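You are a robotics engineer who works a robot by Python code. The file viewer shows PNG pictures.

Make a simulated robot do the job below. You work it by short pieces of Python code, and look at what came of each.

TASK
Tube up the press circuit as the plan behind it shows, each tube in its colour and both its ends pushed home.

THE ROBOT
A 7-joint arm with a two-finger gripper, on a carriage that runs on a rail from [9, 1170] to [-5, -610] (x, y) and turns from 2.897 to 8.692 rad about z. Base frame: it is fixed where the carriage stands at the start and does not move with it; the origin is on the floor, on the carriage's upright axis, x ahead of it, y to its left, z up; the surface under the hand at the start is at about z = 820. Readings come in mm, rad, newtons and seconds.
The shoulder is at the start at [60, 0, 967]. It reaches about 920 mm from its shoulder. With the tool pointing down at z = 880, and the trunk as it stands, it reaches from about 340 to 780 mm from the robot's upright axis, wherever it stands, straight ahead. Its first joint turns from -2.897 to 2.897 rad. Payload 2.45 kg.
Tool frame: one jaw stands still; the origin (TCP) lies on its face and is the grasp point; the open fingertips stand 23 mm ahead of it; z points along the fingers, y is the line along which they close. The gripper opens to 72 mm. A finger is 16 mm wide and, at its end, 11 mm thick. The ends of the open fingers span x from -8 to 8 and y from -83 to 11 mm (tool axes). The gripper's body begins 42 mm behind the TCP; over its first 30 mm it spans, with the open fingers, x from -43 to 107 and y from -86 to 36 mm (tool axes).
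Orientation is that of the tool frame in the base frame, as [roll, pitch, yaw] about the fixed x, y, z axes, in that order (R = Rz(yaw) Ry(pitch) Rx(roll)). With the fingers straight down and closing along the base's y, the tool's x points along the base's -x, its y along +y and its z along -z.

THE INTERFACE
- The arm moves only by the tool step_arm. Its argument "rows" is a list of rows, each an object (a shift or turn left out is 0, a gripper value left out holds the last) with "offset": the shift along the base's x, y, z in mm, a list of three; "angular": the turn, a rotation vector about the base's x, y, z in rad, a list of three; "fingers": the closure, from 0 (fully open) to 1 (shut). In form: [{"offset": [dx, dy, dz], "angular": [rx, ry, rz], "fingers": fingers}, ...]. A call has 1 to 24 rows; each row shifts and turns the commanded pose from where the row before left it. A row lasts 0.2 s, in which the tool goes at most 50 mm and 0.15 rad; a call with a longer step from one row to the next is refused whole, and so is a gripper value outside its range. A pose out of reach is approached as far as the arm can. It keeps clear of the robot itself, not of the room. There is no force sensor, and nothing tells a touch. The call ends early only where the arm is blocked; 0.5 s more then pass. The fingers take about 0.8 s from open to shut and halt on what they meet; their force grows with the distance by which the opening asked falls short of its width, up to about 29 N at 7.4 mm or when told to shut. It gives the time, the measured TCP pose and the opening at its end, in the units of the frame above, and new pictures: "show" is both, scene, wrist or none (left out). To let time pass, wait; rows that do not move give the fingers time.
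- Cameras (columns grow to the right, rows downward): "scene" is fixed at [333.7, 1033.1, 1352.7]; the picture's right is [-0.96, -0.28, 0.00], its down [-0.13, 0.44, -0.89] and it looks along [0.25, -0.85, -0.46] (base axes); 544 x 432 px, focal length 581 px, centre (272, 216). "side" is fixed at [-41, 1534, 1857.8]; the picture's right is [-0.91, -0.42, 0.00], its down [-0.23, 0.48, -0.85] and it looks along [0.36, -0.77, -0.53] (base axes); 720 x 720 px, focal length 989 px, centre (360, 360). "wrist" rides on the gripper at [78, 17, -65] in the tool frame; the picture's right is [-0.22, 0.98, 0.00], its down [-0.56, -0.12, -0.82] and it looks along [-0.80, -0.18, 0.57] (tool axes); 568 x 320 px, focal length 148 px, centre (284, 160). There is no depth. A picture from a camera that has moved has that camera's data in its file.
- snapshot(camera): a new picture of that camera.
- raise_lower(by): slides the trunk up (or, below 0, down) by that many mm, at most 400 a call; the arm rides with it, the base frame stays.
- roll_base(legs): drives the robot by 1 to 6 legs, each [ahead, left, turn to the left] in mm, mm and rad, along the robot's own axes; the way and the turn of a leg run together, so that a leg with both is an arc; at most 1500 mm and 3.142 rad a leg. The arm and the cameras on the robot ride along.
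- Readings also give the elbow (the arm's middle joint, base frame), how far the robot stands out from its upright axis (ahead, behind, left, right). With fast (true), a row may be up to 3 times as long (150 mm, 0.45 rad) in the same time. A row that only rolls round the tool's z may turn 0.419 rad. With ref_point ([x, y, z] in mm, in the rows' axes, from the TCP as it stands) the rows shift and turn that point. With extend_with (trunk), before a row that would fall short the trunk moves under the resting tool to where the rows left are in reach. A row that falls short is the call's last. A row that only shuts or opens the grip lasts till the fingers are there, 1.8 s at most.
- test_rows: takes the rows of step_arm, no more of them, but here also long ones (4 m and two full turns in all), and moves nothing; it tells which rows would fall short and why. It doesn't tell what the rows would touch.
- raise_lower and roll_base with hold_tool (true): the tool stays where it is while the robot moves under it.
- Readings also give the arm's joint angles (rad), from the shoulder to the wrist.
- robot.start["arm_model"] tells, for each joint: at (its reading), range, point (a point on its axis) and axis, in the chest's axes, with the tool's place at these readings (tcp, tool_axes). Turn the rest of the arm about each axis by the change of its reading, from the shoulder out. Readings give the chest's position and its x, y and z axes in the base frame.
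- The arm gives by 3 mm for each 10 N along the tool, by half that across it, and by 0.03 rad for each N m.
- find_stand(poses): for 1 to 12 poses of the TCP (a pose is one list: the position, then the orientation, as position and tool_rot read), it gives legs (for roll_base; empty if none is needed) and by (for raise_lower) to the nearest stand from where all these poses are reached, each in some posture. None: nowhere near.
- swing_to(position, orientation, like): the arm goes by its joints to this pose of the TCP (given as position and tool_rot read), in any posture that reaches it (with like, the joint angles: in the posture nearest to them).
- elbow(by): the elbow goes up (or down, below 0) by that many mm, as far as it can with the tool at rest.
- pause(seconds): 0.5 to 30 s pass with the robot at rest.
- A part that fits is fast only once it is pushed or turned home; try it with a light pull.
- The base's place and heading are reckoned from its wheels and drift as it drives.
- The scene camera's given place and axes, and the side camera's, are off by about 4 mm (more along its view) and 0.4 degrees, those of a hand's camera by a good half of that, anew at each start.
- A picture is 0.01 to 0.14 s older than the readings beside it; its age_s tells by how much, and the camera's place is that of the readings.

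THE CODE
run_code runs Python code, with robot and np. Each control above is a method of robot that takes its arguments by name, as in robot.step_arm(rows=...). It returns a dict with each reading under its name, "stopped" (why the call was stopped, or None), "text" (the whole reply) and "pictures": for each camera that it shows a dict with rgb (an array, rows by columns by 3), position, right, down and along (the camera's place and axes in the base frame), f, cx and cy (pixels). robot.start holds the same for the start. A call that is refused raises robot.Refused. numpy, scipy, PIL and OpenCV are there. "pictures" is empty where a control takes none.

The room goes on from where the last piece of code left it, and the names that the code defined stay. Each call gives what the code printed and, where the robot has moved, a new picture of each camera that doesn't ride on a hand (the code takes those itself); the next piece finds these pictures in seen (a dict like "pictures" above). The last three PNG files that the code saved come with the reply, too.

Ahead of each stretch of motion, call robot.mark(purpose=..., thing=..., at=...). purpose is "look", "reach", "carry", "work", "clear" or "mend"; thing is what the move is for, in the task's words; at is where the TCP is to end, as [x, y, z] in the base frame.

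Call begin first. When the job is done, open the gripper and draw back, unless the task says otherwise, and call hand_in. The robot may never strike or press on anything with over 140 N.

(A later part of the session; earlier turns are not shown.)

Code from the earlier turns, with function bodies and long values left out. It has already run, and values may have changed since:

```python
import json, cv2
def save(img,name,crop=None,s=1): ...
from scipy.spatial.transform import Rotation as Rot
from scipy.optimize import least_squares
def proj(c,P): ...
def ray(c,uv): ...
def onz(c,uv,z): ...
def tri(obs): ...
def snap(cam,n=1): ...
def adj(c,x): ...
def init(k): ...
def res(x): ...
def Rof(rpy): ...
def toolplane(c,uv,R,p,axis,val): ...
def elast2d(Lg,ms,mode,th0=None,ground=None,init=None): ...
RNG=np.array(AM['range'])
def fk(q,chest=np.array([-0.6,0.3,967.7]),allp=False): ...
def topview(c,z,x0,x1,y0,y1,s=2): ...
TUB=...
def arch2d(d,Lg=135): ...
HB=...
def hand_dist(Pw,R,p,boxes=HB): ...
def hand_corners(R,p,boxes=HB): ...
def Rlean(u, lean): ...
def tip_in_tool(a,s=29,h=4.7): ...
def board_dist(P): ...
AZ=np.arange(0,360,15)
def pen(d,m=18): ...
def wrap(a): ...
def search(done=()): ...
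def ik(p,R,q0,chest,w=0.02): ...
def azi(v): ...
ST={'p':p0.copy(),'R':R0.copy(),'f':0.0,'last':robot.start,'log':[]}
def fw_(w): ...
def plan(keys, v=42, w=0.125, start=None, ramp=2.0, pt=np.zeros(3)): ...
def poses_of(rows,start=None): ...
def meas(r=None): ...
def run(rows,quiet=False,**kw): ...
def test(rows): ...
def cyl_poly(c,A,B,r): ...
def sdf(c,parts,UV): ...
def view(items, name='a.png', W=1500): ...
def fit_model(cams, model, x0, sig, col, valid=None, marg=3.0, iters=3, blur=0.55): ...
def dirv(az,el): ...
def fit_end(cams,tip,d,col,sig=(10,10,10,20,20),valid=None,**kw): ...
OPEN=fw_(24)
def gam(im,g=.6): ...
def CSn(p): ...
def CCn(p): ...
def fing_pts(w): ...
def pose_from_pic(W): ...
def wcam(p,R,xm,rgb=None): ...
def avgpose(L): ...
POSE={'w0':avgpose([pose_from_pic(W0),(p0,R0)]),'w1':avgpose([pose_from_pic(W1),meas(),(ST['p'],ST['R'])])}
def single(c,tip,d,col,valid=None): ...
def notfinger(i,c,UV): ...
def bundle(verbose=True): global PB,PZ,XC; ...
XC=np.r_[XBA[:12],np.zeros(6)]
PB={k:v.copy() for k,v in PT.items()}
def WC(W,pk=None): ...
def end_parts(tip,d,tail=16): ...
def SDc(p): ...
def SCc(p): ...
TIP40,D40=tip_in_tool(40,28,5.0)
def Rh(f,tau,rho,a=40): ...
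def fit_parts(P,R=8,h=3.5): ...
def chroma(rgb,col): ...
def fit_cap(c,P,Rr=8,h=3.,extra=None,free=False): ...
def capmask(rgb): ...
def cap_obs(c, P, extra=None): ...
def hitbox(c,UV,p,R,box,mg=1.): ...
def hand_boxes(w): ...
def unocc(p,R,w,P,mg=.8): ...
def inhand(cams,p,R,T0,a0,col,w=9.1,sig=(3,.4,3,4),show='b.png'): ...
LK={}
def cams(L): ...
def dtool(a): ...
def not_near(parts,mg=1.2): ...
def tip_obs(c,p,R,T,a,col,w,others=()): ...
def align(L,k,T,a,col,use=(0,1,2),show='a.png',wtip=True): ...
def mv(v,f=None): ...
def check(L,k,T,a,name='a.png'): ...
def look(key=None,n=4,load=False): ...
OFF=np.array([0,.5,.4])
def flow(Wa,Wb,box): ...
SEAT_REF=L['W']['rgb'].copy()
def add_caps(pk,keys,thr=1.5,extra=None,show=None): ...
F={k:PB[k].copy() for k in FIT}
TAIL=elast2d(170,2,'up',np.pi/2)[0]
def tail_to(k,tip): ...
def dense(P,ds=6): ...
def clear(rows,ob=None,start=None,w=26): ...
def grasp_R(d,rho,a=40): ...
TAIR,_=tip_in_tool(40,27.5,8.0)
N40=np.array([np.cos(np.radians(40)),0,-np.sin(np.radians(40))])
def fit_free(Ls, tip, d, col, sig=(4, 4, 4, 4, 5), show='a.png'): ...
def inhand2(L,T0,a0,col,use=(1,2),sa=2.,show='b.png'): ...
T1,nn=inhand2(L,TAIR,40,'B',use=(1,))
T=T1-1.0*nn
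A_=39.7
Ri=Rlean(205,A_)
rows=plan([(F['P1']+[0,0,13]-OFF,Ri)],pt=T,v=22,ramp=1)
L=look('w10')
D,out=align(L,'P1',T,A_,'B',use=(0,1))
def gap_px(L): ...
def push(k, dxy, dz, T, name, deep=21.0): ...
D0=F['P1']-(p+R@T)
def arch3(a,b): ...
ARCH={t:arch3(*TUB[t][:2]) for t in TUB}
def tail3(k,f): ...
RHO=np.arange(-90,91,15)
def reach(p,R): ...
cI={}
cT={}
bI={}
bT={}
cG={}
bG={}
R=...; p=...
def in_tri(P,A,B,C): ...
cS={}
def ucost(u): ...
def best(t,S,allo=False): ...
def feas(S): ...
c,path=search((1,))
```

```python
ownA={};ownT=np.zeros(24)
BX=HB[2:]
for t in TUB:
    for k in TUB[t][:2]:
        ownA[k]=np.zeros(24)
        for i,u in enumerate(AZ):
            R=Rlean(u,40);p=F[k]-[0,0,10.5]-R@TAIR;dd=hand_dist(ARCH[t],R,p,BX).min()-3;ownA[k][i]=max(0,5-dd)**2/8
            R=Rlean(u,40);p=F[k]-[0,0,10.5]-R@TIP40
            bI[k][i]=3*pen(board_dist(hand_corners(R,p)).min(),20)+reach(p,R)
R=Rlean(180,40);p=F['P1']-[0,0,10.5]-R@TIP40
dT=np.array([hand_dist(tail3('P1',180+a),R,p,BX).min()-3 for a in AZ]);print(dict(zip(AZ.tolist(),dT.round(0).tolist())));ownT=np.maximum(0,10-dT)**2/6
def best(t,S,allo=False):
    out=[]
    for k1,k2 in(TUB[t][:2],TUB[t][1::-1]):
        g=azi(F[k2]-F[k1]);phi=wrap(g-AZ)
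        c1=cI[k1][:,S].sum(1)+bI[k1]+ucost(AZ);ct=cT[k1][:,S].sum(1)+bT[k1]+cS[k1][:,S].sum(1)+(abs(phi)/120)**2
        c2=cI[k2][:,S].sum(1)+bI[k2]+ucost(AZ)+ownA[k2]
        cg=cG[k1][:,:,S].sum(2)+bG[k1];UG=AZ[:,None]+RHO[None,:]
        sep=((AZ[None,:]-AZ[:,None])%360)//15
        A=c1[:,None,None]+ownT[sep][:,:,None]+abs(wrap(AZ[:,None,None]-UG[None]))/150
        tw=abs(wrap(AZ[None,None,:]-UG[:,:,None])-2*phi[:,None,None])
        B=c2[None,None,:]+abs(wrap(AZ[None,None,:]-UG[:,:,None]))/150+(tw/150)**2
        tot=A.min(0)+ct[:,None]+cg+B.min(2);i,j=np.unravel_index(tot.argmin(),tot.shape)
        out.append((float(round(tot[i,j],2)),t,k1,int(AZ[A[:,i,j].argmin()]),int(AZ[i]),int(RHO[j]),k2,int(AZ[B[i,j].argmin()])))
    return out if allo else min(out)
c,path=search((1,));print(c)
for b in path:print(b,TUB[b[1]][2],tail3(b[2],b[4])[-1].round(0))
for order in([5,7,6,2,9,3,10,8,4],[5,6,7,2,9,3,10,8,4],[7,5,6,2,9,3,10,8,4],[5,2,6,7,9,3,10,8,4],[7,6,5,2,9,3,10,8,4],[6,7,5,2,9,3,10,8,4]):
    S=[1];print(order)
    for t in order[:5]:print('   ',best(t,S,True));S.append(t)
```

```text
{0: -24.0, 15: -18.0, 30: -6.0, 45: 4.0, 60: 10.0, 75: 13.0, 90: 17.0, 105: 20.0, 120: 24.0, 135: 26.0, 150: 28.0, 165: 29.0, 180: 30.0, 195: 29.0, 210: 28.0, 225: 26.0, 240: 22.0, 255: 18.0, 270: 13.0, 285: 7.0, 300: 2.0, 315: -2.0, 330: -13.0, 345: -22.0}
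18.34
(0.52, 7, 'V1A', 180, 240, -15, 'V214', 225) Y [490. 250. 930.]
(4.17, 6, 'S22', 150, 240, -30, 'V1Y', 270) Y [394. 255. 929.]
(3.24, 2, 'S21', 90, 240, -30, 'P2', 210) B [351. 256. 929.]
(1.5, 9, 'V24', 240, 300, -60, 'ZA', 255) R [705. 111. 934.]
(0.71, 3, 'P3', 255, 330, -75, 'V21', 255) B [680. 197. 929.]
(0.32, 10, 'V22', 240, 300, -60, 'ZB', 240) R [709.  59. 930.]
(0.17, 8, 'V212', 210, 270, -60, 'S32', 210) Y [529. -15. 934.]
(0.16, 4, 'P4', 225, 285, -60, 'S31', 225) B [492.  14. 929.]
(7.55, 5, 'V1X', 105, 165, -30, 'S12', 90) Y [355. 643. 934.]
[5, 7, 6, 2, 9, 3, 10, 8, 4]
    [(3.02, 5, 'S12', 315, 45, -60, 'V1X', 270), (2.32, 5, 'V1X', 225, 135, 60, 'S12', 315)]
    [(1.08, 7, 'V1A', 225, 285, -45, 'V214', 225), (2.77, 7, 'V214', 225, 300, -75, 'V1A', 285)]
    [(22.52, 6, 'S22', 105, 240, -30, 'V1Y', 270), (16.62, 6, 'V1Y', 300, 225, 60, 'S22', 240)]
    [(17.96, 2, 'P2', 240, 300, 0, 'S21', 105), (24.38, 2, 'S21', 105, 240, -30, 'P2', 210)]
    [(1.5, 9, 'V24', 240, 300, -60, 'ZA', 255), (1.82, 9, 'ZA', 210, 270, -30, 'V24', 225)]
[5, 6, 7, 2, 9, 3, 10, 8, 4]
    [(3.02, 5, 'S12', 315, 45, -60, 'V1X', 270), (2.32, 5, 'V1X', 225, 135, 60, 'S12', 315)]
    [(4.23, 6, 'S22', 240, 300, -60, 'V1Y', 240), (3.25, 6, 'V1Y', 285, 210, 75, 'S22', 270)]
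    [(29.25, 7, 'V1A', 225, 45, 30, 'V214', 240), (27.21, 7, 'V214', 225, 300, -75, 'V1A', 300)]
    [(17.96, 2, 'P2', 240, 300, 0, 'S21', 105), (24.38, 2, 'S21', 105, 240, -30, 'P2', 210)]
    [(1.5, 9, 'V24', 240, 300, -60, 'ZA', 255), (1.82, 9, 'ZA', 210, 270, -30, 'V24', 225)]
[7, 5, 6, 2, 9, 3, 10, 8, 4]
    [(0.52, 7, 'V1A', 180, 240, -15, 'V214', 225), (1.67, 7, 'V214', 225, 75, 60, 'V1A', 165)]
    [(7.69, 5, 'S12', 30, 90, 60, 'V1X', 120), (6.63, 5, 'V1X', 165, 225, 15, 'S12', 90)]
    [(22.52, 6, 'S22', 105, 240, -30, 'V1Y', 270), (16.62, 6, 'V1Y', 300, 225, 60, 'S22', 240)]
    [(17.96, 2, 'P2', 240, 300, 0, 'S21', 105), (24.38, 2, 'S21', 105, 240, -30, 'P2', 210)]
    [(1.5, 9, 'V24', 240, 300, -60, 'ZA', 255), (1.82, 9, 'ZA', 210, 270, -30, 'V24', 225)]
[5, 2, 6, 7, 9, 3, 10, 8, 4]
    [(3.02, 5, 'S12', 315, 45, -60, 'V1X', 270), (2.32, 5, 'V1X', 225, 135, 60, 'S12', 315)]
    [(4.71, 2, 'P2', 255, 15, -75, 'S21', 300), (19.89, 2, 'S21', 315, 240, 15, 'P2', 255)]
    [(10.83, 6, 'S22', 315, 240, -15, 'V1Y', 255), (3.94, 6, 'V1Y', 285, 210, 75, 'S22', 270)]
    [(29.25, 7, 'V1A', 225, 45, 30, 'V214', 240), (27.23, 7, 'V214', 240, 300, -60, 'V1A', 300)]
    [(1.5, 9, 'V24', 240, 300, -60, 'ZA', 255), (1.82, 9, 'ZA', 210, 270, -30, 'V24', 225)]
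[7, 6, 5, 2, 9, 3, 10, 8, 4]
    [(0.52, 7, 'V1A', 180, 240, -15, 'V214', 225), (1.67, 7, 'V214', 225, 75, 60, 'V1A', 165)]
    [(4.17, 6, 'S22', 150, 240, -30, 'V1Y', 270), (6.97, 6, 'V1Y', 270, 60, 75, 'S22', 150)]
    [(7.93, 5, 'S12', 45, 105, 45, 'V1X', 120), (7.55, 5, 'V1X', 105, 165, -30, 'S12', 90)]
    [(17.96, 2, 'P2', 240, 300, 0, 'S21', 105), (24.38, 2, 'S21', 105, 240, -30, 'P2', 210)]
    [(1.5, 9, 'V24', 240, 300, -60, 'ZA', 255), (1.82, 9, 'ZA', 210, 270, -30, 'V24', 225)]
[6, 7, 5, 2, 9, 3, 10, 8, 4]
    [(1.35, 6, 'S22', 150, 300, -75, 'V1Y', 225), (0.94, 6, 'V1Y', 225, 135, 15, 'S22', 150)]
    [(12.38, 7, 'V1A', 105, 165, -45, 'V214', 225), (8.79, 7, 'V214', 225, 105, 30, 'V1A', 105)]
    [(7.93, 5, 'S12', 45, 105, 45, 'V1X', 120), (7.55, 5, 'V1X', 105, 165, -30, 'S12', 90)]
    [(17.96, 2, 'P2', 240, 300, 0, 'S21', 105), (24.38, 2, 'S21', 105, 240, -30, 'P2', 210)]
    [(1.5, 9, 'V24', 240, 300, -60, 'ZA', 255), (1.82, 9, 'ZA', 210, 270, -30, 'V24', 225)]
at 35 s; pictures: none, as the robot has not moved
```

```python
S=[1]
for t in [2,7,6,5,9,3,10,8,4]:print(best(t,S,True));S.append(t)
def clr_table(k,S,Tt=None):
    Tt=TIP40 if Tt is None else Tt;o={}
    for u in AZ:
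        R=Rlean(u,40);p=F[k]-[0,0,10.5]-R@Tt
        o[int(u)]=int(min([min(hand_dist(ARCH[t],R,p+[0,0,dz]).min()-3 for dz in(0,40,100)) for t in S]+[board_dist(hand_corners(R,p)).min()]))
    print(k,{a:b for a,b in o.items() if b>5})
clr_table('S21',[1]);clr_table('P2',[1]);clr_table('V1A',[1,2]);clr_table('V214',[1,2]);clr_table('S22',[1,2,7]);clr_table('V1Y',[1,2,7]);clr_table('S12',[1,2,7,6]);clr_table('V1X',[1,2,7,6])
```

```text
[(1.82, 2, 'P2', 255, 15, -75, 'S21', 300), (1.79, 2, 'S21', 330, 240, 15, 'P2', 255)]
[(1.13, 7, 'V1A', 225, 285, -45, 'V214', 225), (2.56, 7, 'V214', 225, 75, 60, 'V1A', 135)]
[(7.62, 6, 'S22', 90, 240, -30, 'V1Y', 270), (11.04, 6, 'V1Y', 300, 225, 15, 'S22', 90)]
[(9.73, 5, 'S12', 105, 30, 75, 'V1X', 120), (7.55, 5, 'V1X', 105, 165, -30, 'S12', 90)]
[(1.5, 9, 'V24', 240, 300, -60, 'ZA', 255), (1.82, 9, 'ZA', 210, 270, -30, 'V24', 225)]
[(0.71, 3, 'P3', 255, 330, -75, 'V21', 255), (1.91, 3, 'V21', 195, 255, -15, 'P3', 240)]
[(0.32, 10, 'V22', 240, 300, -60, 'ZB', 240), (0.72, 10, 'ZB', 255, 165, 75, 'V22', 240)]
[(3.82, 8, 'S32', 240, 315, 75, 'V212', 195), (0.17, 8, 'V212', 210, 270, -60, 'S32', 210)]
[(0.16, 4, 'P4', 225, 285, -60, 'S31', 225), (4.47, 4, 'S31', 195, 255, 45, 'P4', 180)]
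S21 {0: 76, 15: 72, 30: 77, 45: 75, 60: 68, 75: 46, 90: 24, 105: 11, 255: 6, 270: 34, 285: 53, 300: 70, 315: 82, 330: 85, 345: 83}
P2 {165: 12, 180: 15, 195: 16, 210: 17, 225: 19, 240: 23, 255: 27, 270: 28, 285: 26, 300: 23, 315: 17, 330: 11, 345: 7}
V1A {60: 13, 75: 34, 90: 59, 105: 48, 120: 33, 135: 21, 150: 23, 225: 29, 240: 63, 255: 47, 270: 31, 285: 20, 300: 14}
V214 {0: 55, 15: 35, 30: 18, 45: 7, 225: 17, 240: 36, 255: 53, 270: 63, 285: 72, 300: 75, 315: 78, 330: 76, 345: 61}
S22 {30: 9, 45: 21, 60: 15, 75: 12, 90: 11, 105: 9}
V1Y {255: 15, 270: 24, 285: 20, 300: 15}
S12 {60: 6, 75: 12, 90: 11, 105: 6}
V1X {45: 12, 60: 34, 75: 38, 90: 40, 105: 38, 120: 25, 135: 13}
at 35 s; pictures: none, as the robot has not moved
```

```python
OB={1:dense(ARCH[1])}
def release_rows(back=65,up=25,w=22):
    R=ST['R'];rows=[mv([0,0,-3]),mv([0,0,0],fw_(w)),mv(R@[0,3.5,0])];st=poses_of(rows)[-1]
    return rows,(st[0],st[1],fw_(w)),[(st[0]+R@[0,0,-30],R),(st[0]+R@[0,0,-back]+[0,0,up],R)]
def tcpkey(P,R,pt,f=None): return (np.array(P,float)-R@pt,R,f)
ZS=825.2
END={k:(PB[k]+20*dirv(a,0),dirv(a,0)) for k,a in {'Y1n':177.7,'Y2n':185,'Y3n':191,'Y4n':174.2,'R1n':177.1,'R2n':168.6,'B2n':195,'B3n':210,'B4n':181.5}.items()}
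def table_end(k,Ls,show='a.png'):
    tip,d=END[k];tip=np.r_[tip[:2],ZS];tip,d=fit_free(Ls,tip,d,k[0],sig=(4,4,.4,5,1.5),show=show);END[k]=(tip,d);return tip,d
tip,d=table_end('Y1n',[(L,1),(L,2)],None)
Rg=Rlean(azi(d),-50);PRE=TIP40+[0,-9,0]
rows,st,keys=release_rows()
robot.mark(purpose='clear',thing='blue tube in P.1',at=list(map(float,keys[-1][0])))
keys+=[((380,130,1040),Rlean(195,5),OPEN),((420,-230,960),Rlean(182,-36)),tcpkey(tip+[0,0,30],Rg,PRE)]
r2=plan(keys,start=st);clear(rows+r2)
def run_marked(rows,n,**mk):
    run(rows[:n],quiet=True);robot.mark(**mk);return run(rows[n:])
if 'every' in test(rows+r2):
    run_marked(rows+r2,7,purpose='reach',thing='yellow tube for V1.A - V2.14',at=list(map(float,tip-Rg@TIP40)))
    L=look('w11');tip,d=table_end('Y1n',[(L,0),(L,2)])
    save(L['S']['rgb'],'b.png',(340,390,460,560),6)
```

```text
end [ 385.1 -352.2  825.2  175.5    1.1] sd [0.3  0.8  0.35 2.12 1.01] rms 0.32
27 rows; clearance {1: (1, 0), 'board': 267, 'zmin': 850}
test: every row is in reach
t 41.6 pos [ 428.1 -341.   873. ] err [1.6 0.4 1.9] [-0.002  0.001 -0.   ] w 23.5 q [ 0.88  1.    0.5   1.37 -1.46  2.23 -0.93] stop None
pic pose err [-1.   0.7 -0.7]
end [ 384.9 -352.4  825.2  178.1   -0.3] sd [0.12 0.11 0.26 0.29 0.58] rms 0.33
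tile 0 origin (240, 96) scale 10.606 at (0, 0)
tile 1 origin (382, 137) scale 17.5 at (700, 0)
at 42 s; pictures: scene, side, a.png, b.png
```

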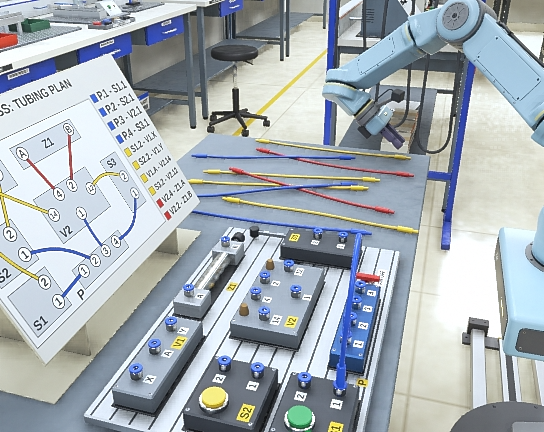

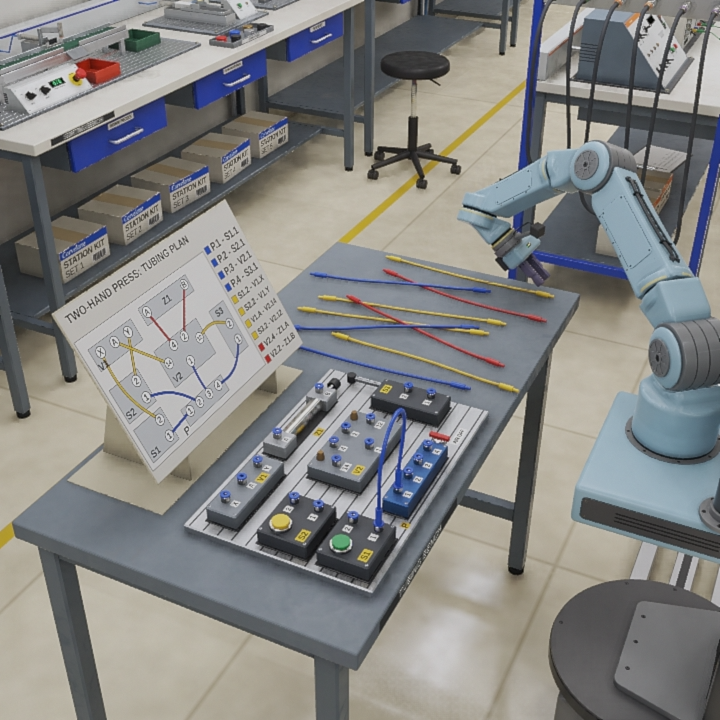

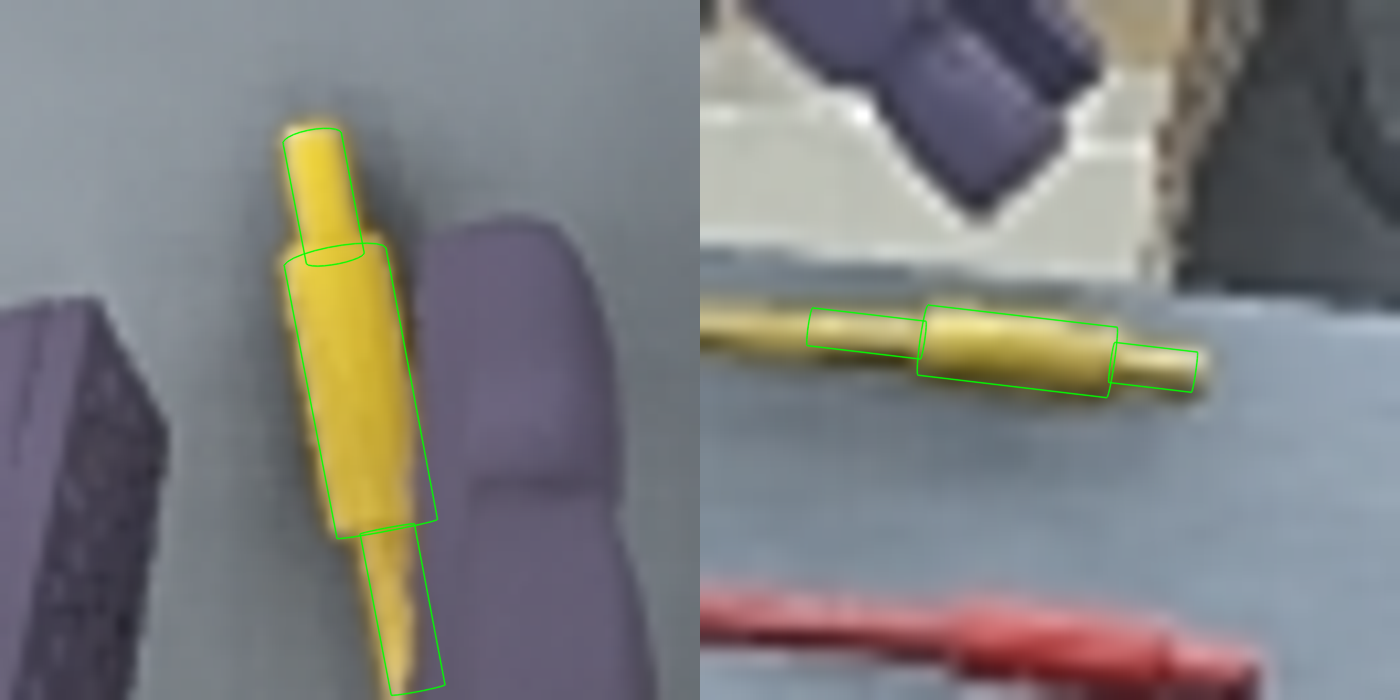

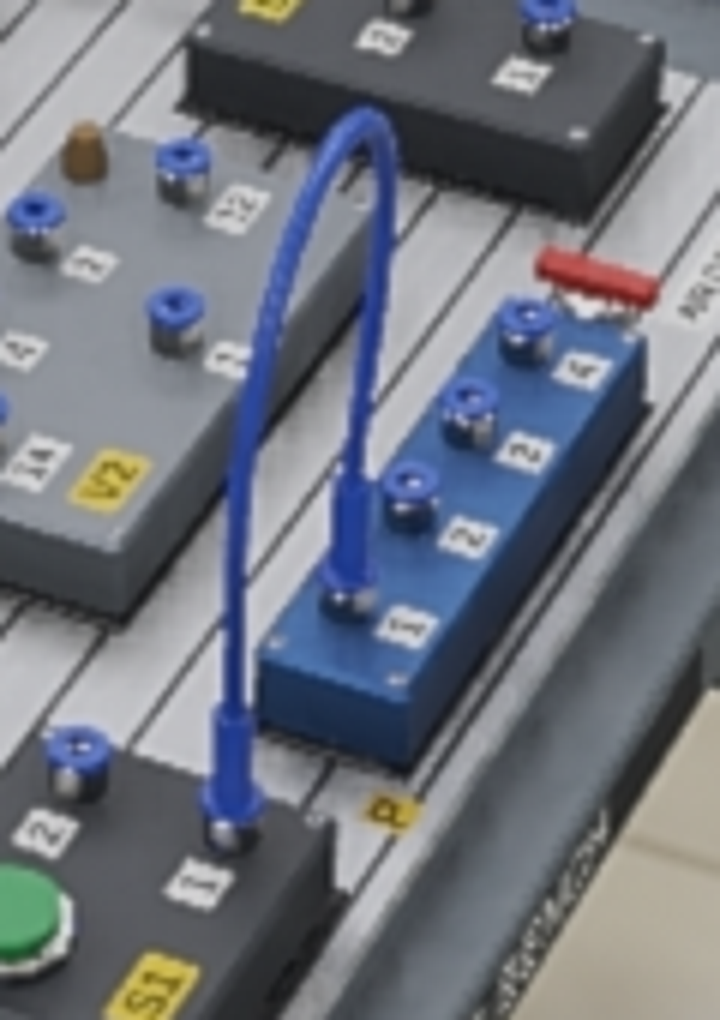

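```python
def seg_dist(P,A,B):
    d=B-A;t=np.clip((P-A)@d/(d@d),0,1);return np.linalg.norm(P-A-np.outer(t,d),axis=1)
def arm_clear(rows,ob=None):
    ob=OB if ob is None else ob;q=np.array(ST['last']['joint angles']);ch=np.array(ST['last']['chest position']);out={};ps=poses_of(rows)
    for i,(p,R) in enumerate(ps):
        if i%2 and i<len(ps)-1:continue
        q,e=ik(p,R,q,ch);_,_,pts,_=fk(q,ch,True)
        for k,P in ob.items():
            d=min(seg_dist(P,pts[5],pts[4]).min(),seg_dist(P,pts[4],pts[3]).min())-50-3
            if k not in out or d<out[k][0]:out[k]=(round(d),i)
    print('forearm clearance',out,'q end',q.round(2),'elbow',pts[3].round(0))
def pick_table(tip,d):
    Rg=Rlean(azi(d),-50);g=np.r_[tip[:2],824.3]-[0,OFF[1],0]
    rows=plan([(g+Rg@[0,4,0]+[0,0,12],Rg),(g+Rg@[0,2,0],Rg)],pt=TIP40,v=14,ramp=1)
    rows+=[mv(Rg@[0,-1,0],fw_(14)),mv([0,0,0],1)];r=run(rows)
    if not 7.5<r['width']<10.5:raise RuntimeError('grip width')
    return Rg
Rg=pick_table(tip,d);f0=azi(d)-180
keys=[(tip+[0,0,35],Rh(f0,86,0)),((430,-330,985),Rh(f0-15,42,12)),((540,0,1050),Rh(-80,24,70)),((620,380,1020),Rh(-100,12,98)),(F['V1A']+[-3,-10,70],Rh(-102,3,102))]
rows=plan(keys,pt=TIP40);clear(rows);arm_clear(rows);test(rows)
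```

```text
t 43.9 pos [ 425.1 -348.2  840.9] err [-0.5  0.1  0.7] [ 0.     0.001 -0.003] w 9.2 q [ 0.9   1.05  0.52  1.37 -1.49  2.17 -0.89] stop None
32 rows; clearance {1: (56, 28), 'board': 124, 'zmin': 823}
forearm clearance {1: (67, 31)} q end [-0.64  0.98  0.53  0.91 -1.48  1.21  1.02] elbow [ 334.  228. 1164.]
test: every row is in reach
at 44 s; pictures: scene, side
```

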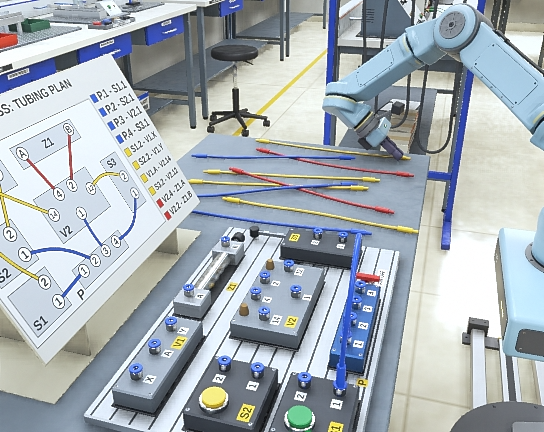

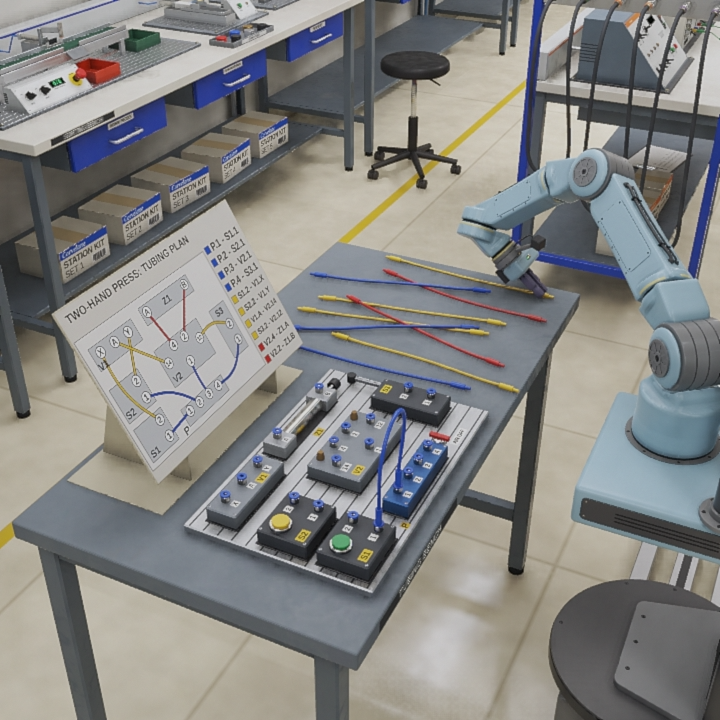

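```python
def ik3(p,R,q0,chest,q3):
    def r(q):
        pp,RR=fk(q,chest);return np.r_[(pp-p)/100,Rot.from_matrix(RR@R.T).as_rotvec()*2,.1*(q[2]-q3)]
    return least_squares(r,q0,bounds=(RNG[:,0],RNG[:,1])).x
for k,u in(('V1A',180),('S22',150),('V1Y',270)):
  R=Rlean(u,40);p=F[k]-[0,0,10.5]-R@TIP40
  for dz in(0,130):
    for q3 in(0,.5,.9):
        ch=np.array([0,0,967.7+dz]);q=ik3(p,R,np.array([-.64,.98,.5,.9,-1.48,1.2,1.]),ch,q3);pts=fk(q,ch,True)[2]
        print(k,dz,q3,q.round(2),round(min(seg_dist(OB[1],pts[5],pts[4]).min(),seg_dist(OB[1],pts[4],pts[3]).min())-53))
```

```text
V1A 0 0 [-0.86  1.07  0.    0.88 -0.98  0.97  1.  ] 8
V1A 0 0.5 [-0.67  1.11  0.5   0.88 -1.53  1.18  1.09] 18
V1A 0 0.9 [-0.55  1.2   0.9   0.88 -1.96  1.39  1.05] 24
V1A 130 0 [-0.86  1.25  0.    0.9  -1.08  0.8   1.25] 22
V1A 130 0.5 [-0.67  1.3   0.5   0.9  -1.67  1.05  1.32] 31
V1A 130 0.9 [-0.55  1.4   0.9   0.9  -2.1   1.29  1.24] 34
S22 0 0 [-1.01  1.12  0.    0.77 -1.18  1.55  1.3 ] -5
S22 0 0.5 [-0.84  1.16  0.5   0.77 -1.71  1.75  1.32] -16
S22 0 0.9 [-0.74  1.24  0.9   0.77 -2.16  1.97  1.25] -28
S22 130 0 [-1.01  1.29  0.    0.79 -1.16  1.37  1.51] 8
S22 130 0.5 [-0.84  1.34  0.5   0.79 -1.73  1.59  1.54] 0
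S22 130 0.9 [-0.73  1.42  0.9   0.79 -2.19  1.82  1.46] -10
V1Y 0 0 [-0.53  1.    0.    1.04  0.52  1.04 -1.78] 166
V1Y 0 0.5 [-0.31  1.05  0.5   1.04  0.01  0.9  -1.46] 184
V1Y 0 0.9 [-0.17  1.15  0.9   1.04 -0.51  0.9  -1.17] 191
V1Y 130 0 [-0.53  1.18  0.    1.05  0.71  0.88 -1.94] 176
V1Y 130 0.5 [-0.31  1.24  0.5   1.05  0.1   0.7  -1.55] 190
V1Y 130 0.9 [-0.17  1.35  0.9   1.05 -0.56  0.71 -1.17] 193
at 44 s; pictures: none, as the robot has not moved
```

```python
robot.mark(purpose='carry',thing='yellow tube, first end to V1.A',at=list(map(float,F['V1A']-[0,0,10.5]-Rlean(180,40)@TIP40)))
r=robot.raise_lower(by=125);ST['last']=r;print(r['text']);ST['p']=ST['p']+[0,0,125];print(meas()[0]-ST['p'])
keys=[((435,-310,1005),Rh(f0-18,45,14)),((540,0,1050),Rh(-80,24,70)),((620,380,1020),Rh(-100,12,98)),(F['V1A']+[-3,-10,70],Rh(-102,3,102))]
rows=plan(keys,pt=TIP40);clear(rows);arm_clear(rows)
if 'every' in test(rows):
    run(rows);L=look('w12');T1,nn=inhand2(L,[12.6,-4.6,42],40,'Y');save(L['W']['rgb'],'w.png',s=2)
```

```text
time_s: 45.9
position: [423.2, -347.8, 965.9]
tool_rot: [3.141, -0.874, 3.106]
width: 9.2
joint angles: [0.902, 1.052, 0.534, 1.372, -1.501, 2.178, -0.894]
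elbow: [303.0, -277.6, 1265.6]
trunk travel left (down, up): [-575.0, 15.0]
robot x, y, heading: [-1.2, -0.1, 0.004]
stands out: [622.0, 228.0, 1381.0, 821.0]
chest position: [0.6, 0.4, 1089.8]
chest axes: [[1.0, 0.0, 0.0], [0.0, 1.0, 0.0], [0.0, 0.0, 1.0]]
[-2.38283536  0.45309857  0.68752943]
30 rows; clearance {1: (56, 26), 'board': 124, 'zmin': 945}
forearm clearance {1: (76, 29)} q end [-0.56  1.15  0.69  1.04  1.97 -1.15 -1.21] elbow [ 372.  224. 1228.]
test: every row is in reach
t 49.9 pos [ 518.4  -45.2 1093. ] err [-1.7 -0.7  2.4] [ 0.005  0.002 -0.001] w 9.2 q [ 1.14  0.5   1.16  2.23 -0.96  0.21  0.96] stop None
t 54.0 pos [622.6 507.7 988.5] err [-1.8 -2.1  2.3] [ 0.004 -0.005  0.002] w 9.2 q [-1.14  1.15 -0.7   1.06  0.01  0.63  0.71] stop None
pic pose err [-0.6  0.5  1.7]
wrist tip px [272.44  98.43] [ 0.42 -0.27] 0.42
wrist only: along, depth [ 0.71 -1.55] [11.87 -4.65 43.54]
cam 1 depth, angle, along [ 0.16  0.9  -2.72] [0.3  0.52 0.3 ] 1.09
cam 2 depth, angle, along [ 0.3   0.47 -2.38] [0.16 0.28 0.21] 1.24
tile 0 origin (247, 92) scale 8.929 at (0, 0)
tile 1 origin (220, 403) scale 11.364 at (500, 0)
tile 2 origin (124, 249) scale 8.929 at (1000, 0)
at 55 s; pictures: scene, side, b.png, w.png
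```

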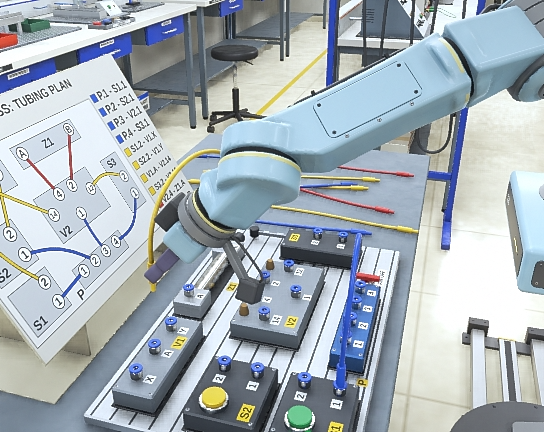

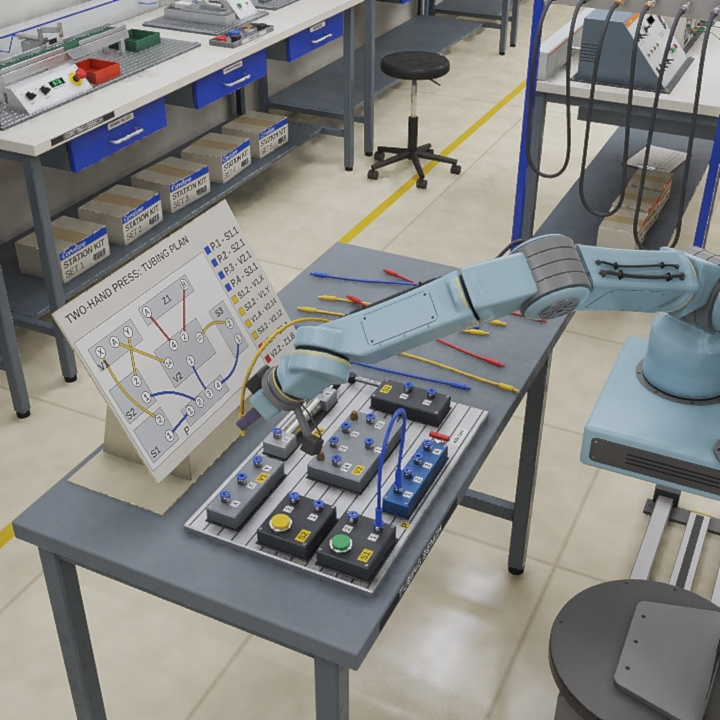

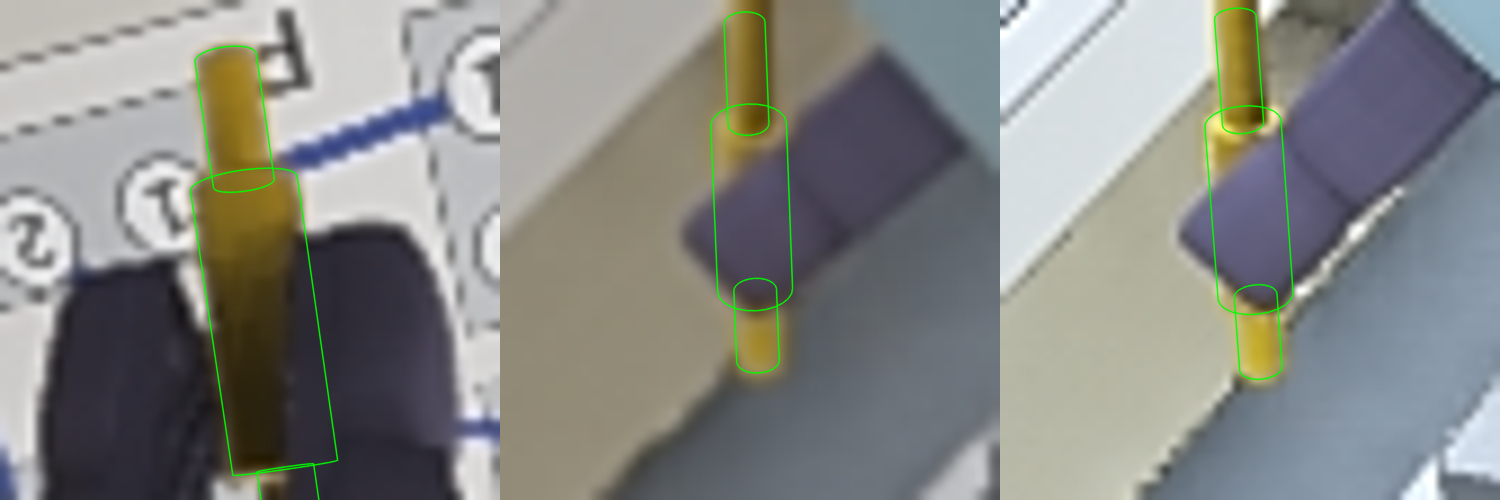

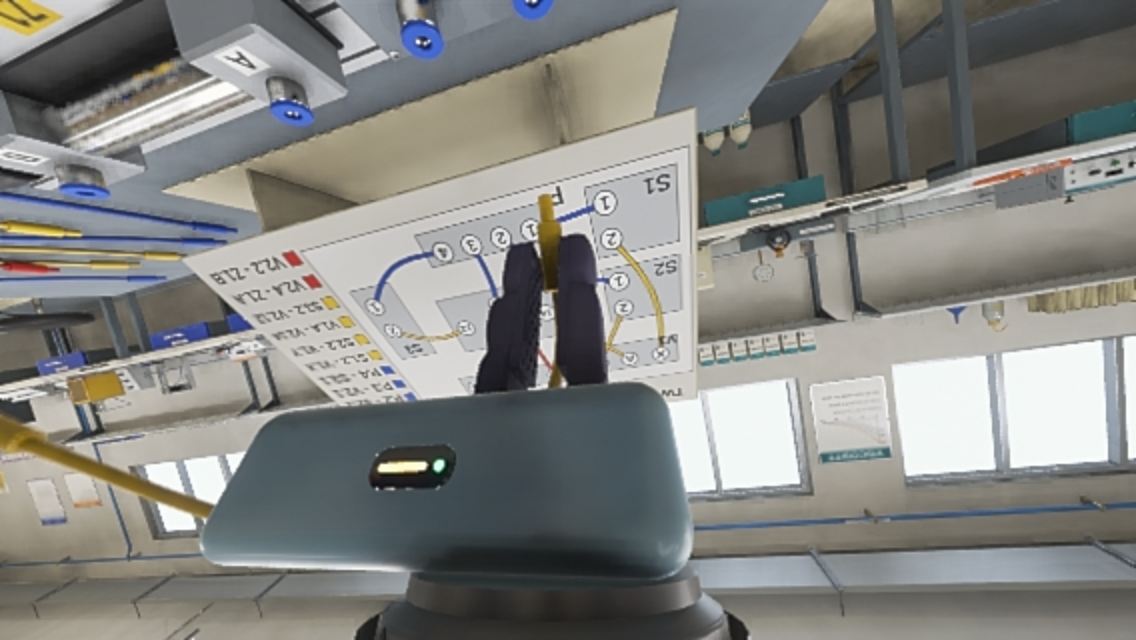

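```python
OFFS=[np.array(x) for x in([-2.4,.45,.7],[-1.7,-.7,2.4],[-1.8,-2.1,2.3],[-.6,.5,1.7])];OFF=np.mean(OFFS,0)
def look(key=None,n=4,load=False):
    global OFF
    W=snap('wrist',n);S=snap('side',n);C=snap('scene',n);a=pose_from_pic(W);b=meas()
    if not load:OFFS.extend([a[0]-ST['p'],b[0]-ST['p']]);OFF=np.mean(OFFS[-16:],0)
    po=avgpose([a,b]+([] if load else [(ST['p']+OFF,ST['R'])]*2));print('pic pose err',(a[0]-ST['p']).round(1),'OFF',OFF.round(1))
    L={'W':W,'S':S,'C':C,'pose':po,'w':ST['last']['width']}
    if key:POSE[key]=po;LK[key]=L
    return L
L=look('w12');T1,nn=inhand2(L,[12.6,-4.6,42],40,'Y',show=None)
T=np.array([12.3,-4.65,42.8]);A_=40.5;Ri=Rlean(180,A_)
rows=plan([(F['V1A']+[0,0,13]-OFF,Ri)],pt=T,v=22,ramp=1)
arm_clear(rows+[mv([0,0,-24])]);clear(rows+[mv([0,0,-24])],w=9);print(ST['last']['elbow'])
add_caps('w12',['V1Y','ZA','ZB'])
```

```text
pic pose err [-0.7  0.4  1.9] OFF [-1.5 -0.6  1.9]
wrist tip px [272.42  98.41] [ 0.4 -0.3] 0.43
wrist only: along, depth [ 0.72 -1.5 ] [11.91 -4.65 43.52]
cam 1 depth, angle, along [-0.71  0.88 -2.02] [0.3  0.53 0.31] 1.17
cam 2 depth, angle, along [-0.58  0.38 -1.6 ] [0.16 0.27 0.2 ] 1.23
forearm clearance {1: (-3, 4)} q end [-1.12  1.33 -0.7   0.9  -0.03  0.66  0.79] elbow [ 258.  349. 1158.]
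5 rows; clearance {1: (27, 4), 'board': 82, 'zmin': 878}
[242.3, 337.3, 1229.7]
V1Y [-0.4 -2. ] 1.0; ZA [-1.2 -1.1] 0.9; ZB [-1.6 -0.4] 0.9;
at 56 s; pictures: none, as the robot has not moved
```

```python
run(rows);L=look('w13')
def align(L,k,T,a,col,use=(0,1,2),show='a.png',wtip=True,pz=1.2):
    p,R=L['pose'];cs=cams(L);t_=p+R@T;d_=R@dtool(a);oc=unocc(p,R,L['w'],F[k]);rows=[];rhs=[];its=[]
    caps=[q for j in F if (F[j]-cs[0]['position'])@cs[0]['along']>25 or True for q in fit_parts(F[j],8.3,2.5) if np.linalg.norm(F[j]-F[k])<200]
    for i in use:
        c=cs[i];vis=lambda parts:[q for q in parts if (q[0]-c['position'])@c['along']>25]
        oth=vis([q for j in F if j!=k for q in fit_parts(F[j],8.3,2.5)])
        o=cap_obs(c,F[k],lambda i_,c_,UV:oc(i_,c_,UV)&(sdf(c_,end_parts(t_,d_)+oth,UV)>1.0))
        if o is None:print('cam',i,'cap hidden');continue
        uv,x,sd_,rms=tip_obs(c,p,R,T,a,col,L['w'],vis(caps)) if (i or wtip) else (proj(c,t_)[0],np.zeros(2),np.full(2,.15),0)
        e=o[2]-F[k];ec=np.array([e@c['right'],e@c['down']])
        print('cam',i,'cap shift',ec.round(2),round(o[1],1),'tip shift',x.round(2),sd_.round(2),round(rms,2))
        dr=ray(c,o[0]);sh=e-x[0]*c['right']-x[1]*c['down']
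        hz=np.cross(dr,[0,0,1]);hz/=np.linalg.norm(hz);vt=np.cross(dr,hz)
        for b,sg in((hz,np.hypot(.2 if i==0 else .3,sd_[0])),(vt,np.hypot(.3 if i==0 else .7,sd_[1]))):rows.append(b/sg);rhs.append(b@sh/sg)
        its.append((c,F[k]+[0,0,8],(30,20,26)[i],end_parts(t_+x[0]*c['right']+x[1]*c['down'],d_)[:2]+fit_parts(o[2],8.3,2.5)))
    A=np.r_[rows,np.diag([1/1.2,1/1.2,1/pz])];b=np.r_[rhs,0,0,0];e=np.linalg.lstsq(A,b,rcond=None)[0]
    D=F[k]-t_+e;print('correction',e.round(2),'sd',np.sqrt(np.diag(np.linalg.inv(A.T@A))).round(2),'res',(A@e-b)[:-3].round(1),'tip->hole',D.round(2))
    if show:view(its,show)
    return D
def pnp(L,keys,thr=1.3):
    # shift of the hand that best explains the caps seen by the wrist camera
    c=cams(L)[0];obs=[];p,R=L['pose']
    for k in keys:
        oc=unocc(p,R,L['w'],F[k]);oth=[q for j in F if j!=k and (F[j]-c['position'])@c['along']>25 for q in fit_parts(F[j],8.3,2.5)]+end_parts(p+R@T,R@dtool(A_))
        o=cap_obs(c,F[k],lambda i,c_,UV:oc(i,c_,UV)&(sdf(c_,oth,UV)>1.0))
        if o is not None and o[1]<thr:obs.append((k,o[0]))
    def r(x):
        cc=wcam(p+x[:3],Rot.from_rotvec(x[3:]).as_matrix()@R,XC[12:18])
        return np.r_[np.concatenate([(proj(cc,F[k])[0]-uv)/.3 for k,uv in obs]),x[:3]/2,x[3:]/.003]
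    s=least_squares(r,np.zeros(6));print('pnp',[k for k,_ in obs],'hand shift',s.x[:3].round(2),s.x[3:].round(4),'sd',np.sqrt(np.diag(np.linalg.inv(s.jac.T@s.jac)))[:3].round(2),'res',(s.fun[:-6]*.3).round(1));return s.x
D=align(L,'V1A',T,A_,'Y');x=pnp(L,['V1A','V1X','V1Y','ZA'])
```

```text
t 57.1 pos [626.2 521.7 930.2] err [-0.6 -0.4  2.9] [ 0.002 -0.     0.001] w 9.2 q [-1.13  1.29 -0.72  0.94 -0.01  0.68  0.74] stop None
pic pose err [-1.2  0.8  1.9] OFF [-1.3 -0.4  2. ]
cam 0 cap shift [ 1.04 -0.75] 1.0 tip shift [ 0.35 -0.21] [0.05 0.11] 0.64
cam 1 cap shift [-0.12  0.01] 0.4 tip shift [-0.39 -1.04] [0.2 0.4] 0.9
cam 2 cap shift [ 0.03 -0.19] 1.0 tip shift [-0.6  -1.07] [0.17 0.33] 0.69
correction [-0.93  0.92 -0.01] sd [0.34 0.24 0.35] res [ 0.2  0.2  0.2 -0.3 -0.5 -0.2] tip->hole [ -1.28   0.37 -13.3 ]
tile 0 origin (240, 62) scale 8.333 at (0, 0)
tile 1 origin (221, 452) scale 12.5 at (500, 0)
tile 2 origin (128, 312) scale 9.615 at (1000, 0)
pnp ['V1A', 'V1X', 'V1Y', 'ZA'] hand shift [ 1.16 -1.35  0.06] [ 0.0012 -0.0002 -0.0001] sd [0.38 0.19 0.21] res [-0.1 -0.1  0.1  0.2  0.  -0.2  0.   0.1]
at 58 s; pictures: scene, side, a.png
```

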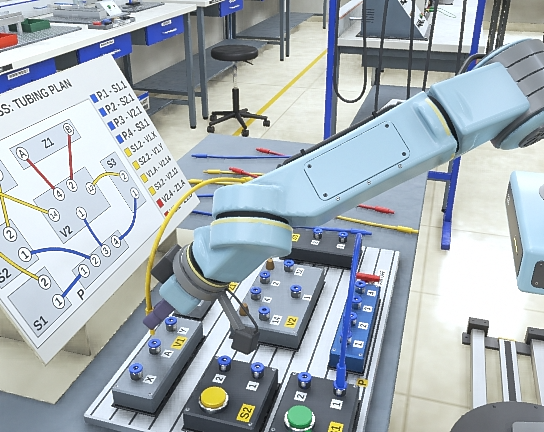

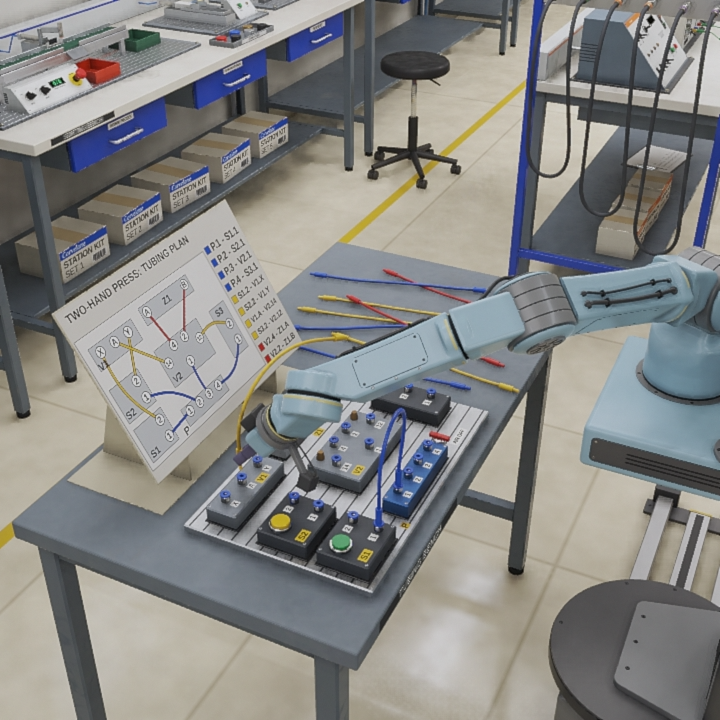

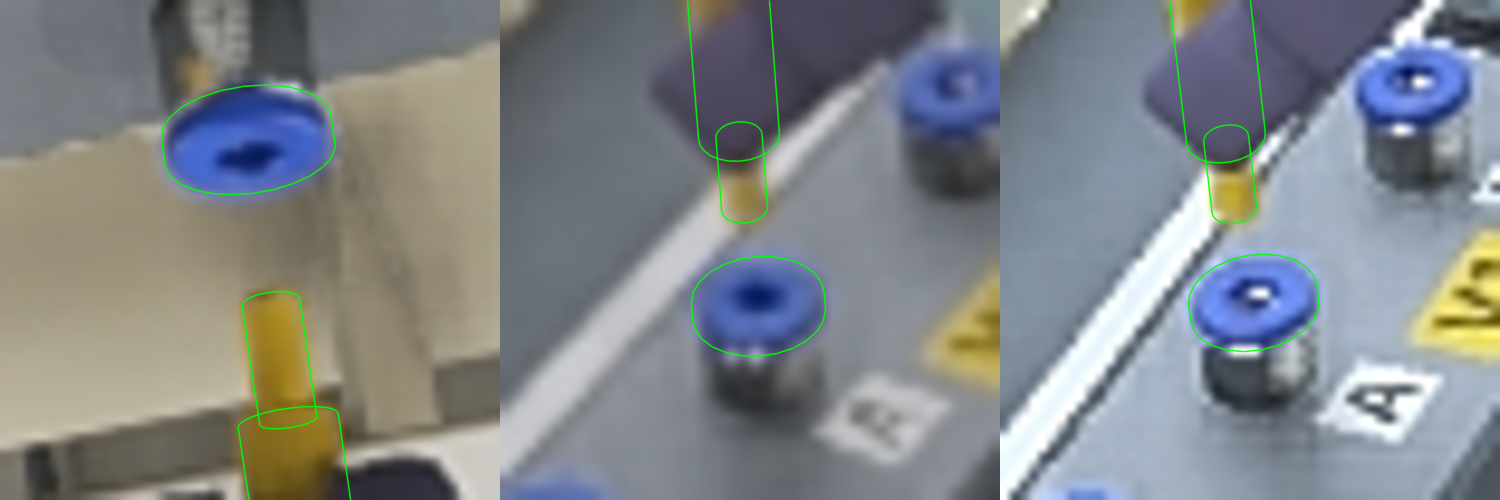

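```python
push('V1A',D[:2]+[-.1,0],-D[2],T,'yellow tube into V1.A')
```

```text
t 59.7 pos [624.7 522.2 912.8] err [-0.7 -0.3  5.8] [ 0.003 -0.006  0.005] w 9.2 q [-1.13  1.32 -0.72  0.93 -0.    0.66  0.77] stop None
depth after 7 mm: 3.9
pressed: depth 11.9 give 9.1 None
t 61.9 pos [624.6 522.5 905.6] err [-0.8  0.   0.3] [-0.003 -0.001  0.004] w 9.2 q [-1.13  1.33 -0.72  0.92 -0.    0.66  0.77] stop None
pulled: depth 10.8 collar moved px (array([ 0.06, -0.08]), 0.977) sleeve moved px (array([0.31, 0.33]), 0.99)
at 62 s; pictures: scene, side, b.png
```

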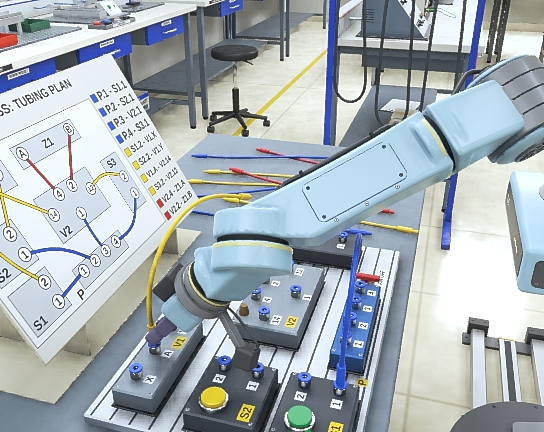

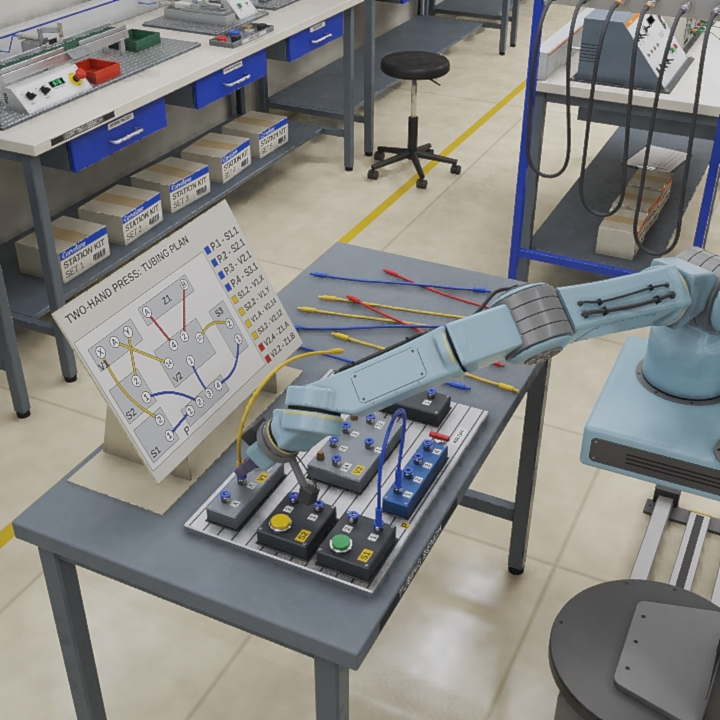

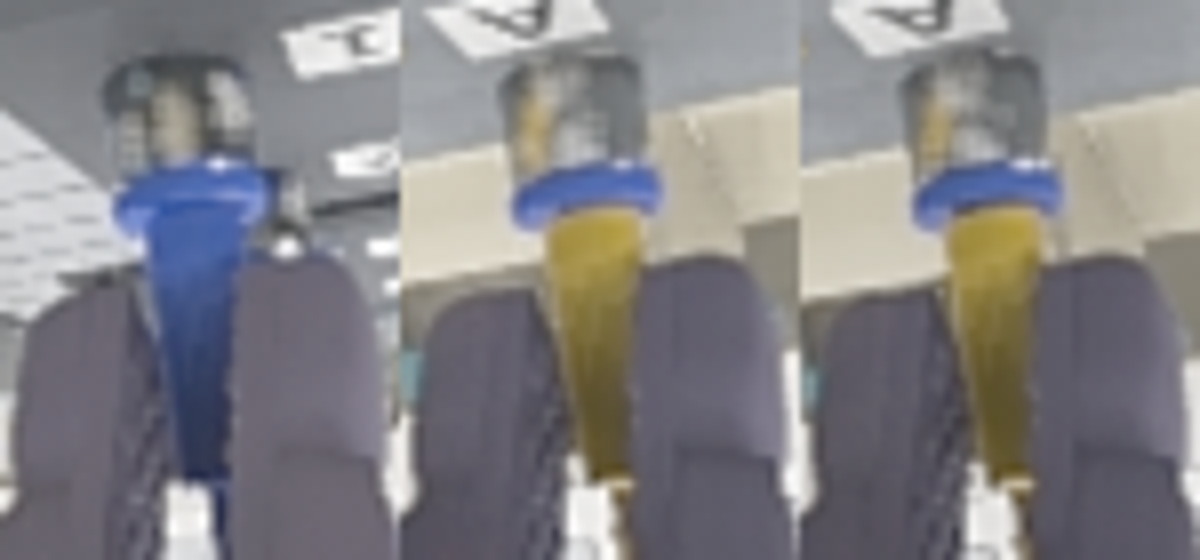

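```python
import inspect
def push(k,dxy,dz,T,name,deep=21.):
    z0=ST['p'][2]-dz+OFF[2]
    robot.mark(purpose='work',thing='push '+name+' home',at=list(map(float,ST['p']+[dxy[0],dxy[1],-dz-10.4])))
    run([mv([dxy[0],dxy[1],-(dz-5)*.55]),mv([0,0,-(dz-5)*.45]),mv([0,0,-3.5]),mv([0,0,-2.5]),mv([0,0,-3]),mv([0,0,-3])])
    W=snap('wrist');dep=z0-(meas()[0][2]+pose_from_pic(W)[0][2])/2;print('depth after 7 mm:',round(dep,1))
    if dep<1.8:
        save(gam(W['rgb'])[70:155,240:310],'b.png',s=8);raise RuntimeError('did not enter')
    r=robot.step_arm(rows=[mv([0,0,-(deep-7)/4])]*4);ST['last']=r;ST['p']=ST['p']-[0,0,deep-7]
    Wa=snap('wrist',3);d1=z0-(meas()[0][2]+pose_from_pic(Wa)[0][2])/2;print('pressed: depth',round(d1,1),'give',round(deep-d1,1),r['stopped'])
    if r['stopped']:print(r['text']);raise RuntimeError('stopped')
    back=deep-10.6
    run([mv([0,0,back/2]),mv([0,0,back/2]),mv([0,0,3.0])])
    Wb=snap('wrist',3);d2=z0-(meas()[0][2]+pose_from_pic(Wb)[0][2])/2
    im=np.hstack([gam(x)[85:155,250:300] for x in(SEAT_REF,Wa['rgb'],Wb['rgb'])]);save(im,'b.png',s=7)
    try:print('pulled: depth',round(d2,1),'collar moved px',flow(Wa,Wb,(258,88,286,108)),'sleeve moved px',flow(Wa,Wb,(270,135,284,152)))
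    except Exception as e:print('pulled: depth',d2,'flow failed')
def find_tail(L,k,col,az0,use=(0,1,2),span=30):
    cs=cams(L);Ms=[cv2.GaussianBlur(np.clip(chroma(c['rgb'],col),0,.4).astype(np.float32),(0,0),.8) for c in cs];bst=[]
    for az in np.arange(az0-span,az0+span,.5):
        for dz in np.arange(-25,26,2.5):
            P=tail_to(k,F[k]+dirv(az,0)*305+[0,0,58+dz])[15:];s=0
            for i in use:
                ok=(P-cs[i]['position'])@cs[i]['along']>20;uv=(proj(cs[i],P[ok])-.5).astype(np.float32)
                if ok.any():s+=cv2.remap(Ms[i],uv[None,:,0],uv[None,:,1],cv2.INTER_LINEAR).sum()
            bst.append((s,az,dz))
    s,az,dz=max(bst);print('tail az',az,'dz',dz,'score',round(s,1));return F[k]+dirv(az,0)*305+[0,0,58+dz],dirv(az,-27-(-dz)*.2)
L=look(load=True);tip,d=find_tail(L,'V1A','Y',255)
tip,d=fit_free([(L,1),(L,2)],tip,d,'Y',sig=(5,5,5,2,3));save(L['W']['rgb'],'w.png',s=1.5)
```

```text
pic pose err [ 0.6  0.4 -0.7] OFF [-1.3 -0.4  2. ]
tail az 276.5 dz -12.5 score 31.1
end [657.7 210.6 924.9 234.6 -14. ] sd [1.45 1.64 1.19 3.6  1.91] rms 1.9
tile 0 origin (293, 334) scale 17.5 at (0, 0)
tile 1 origin (197, 185) scale 17.5 at (700, 0)
at 64 s; pictures: a.png, w.png
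```

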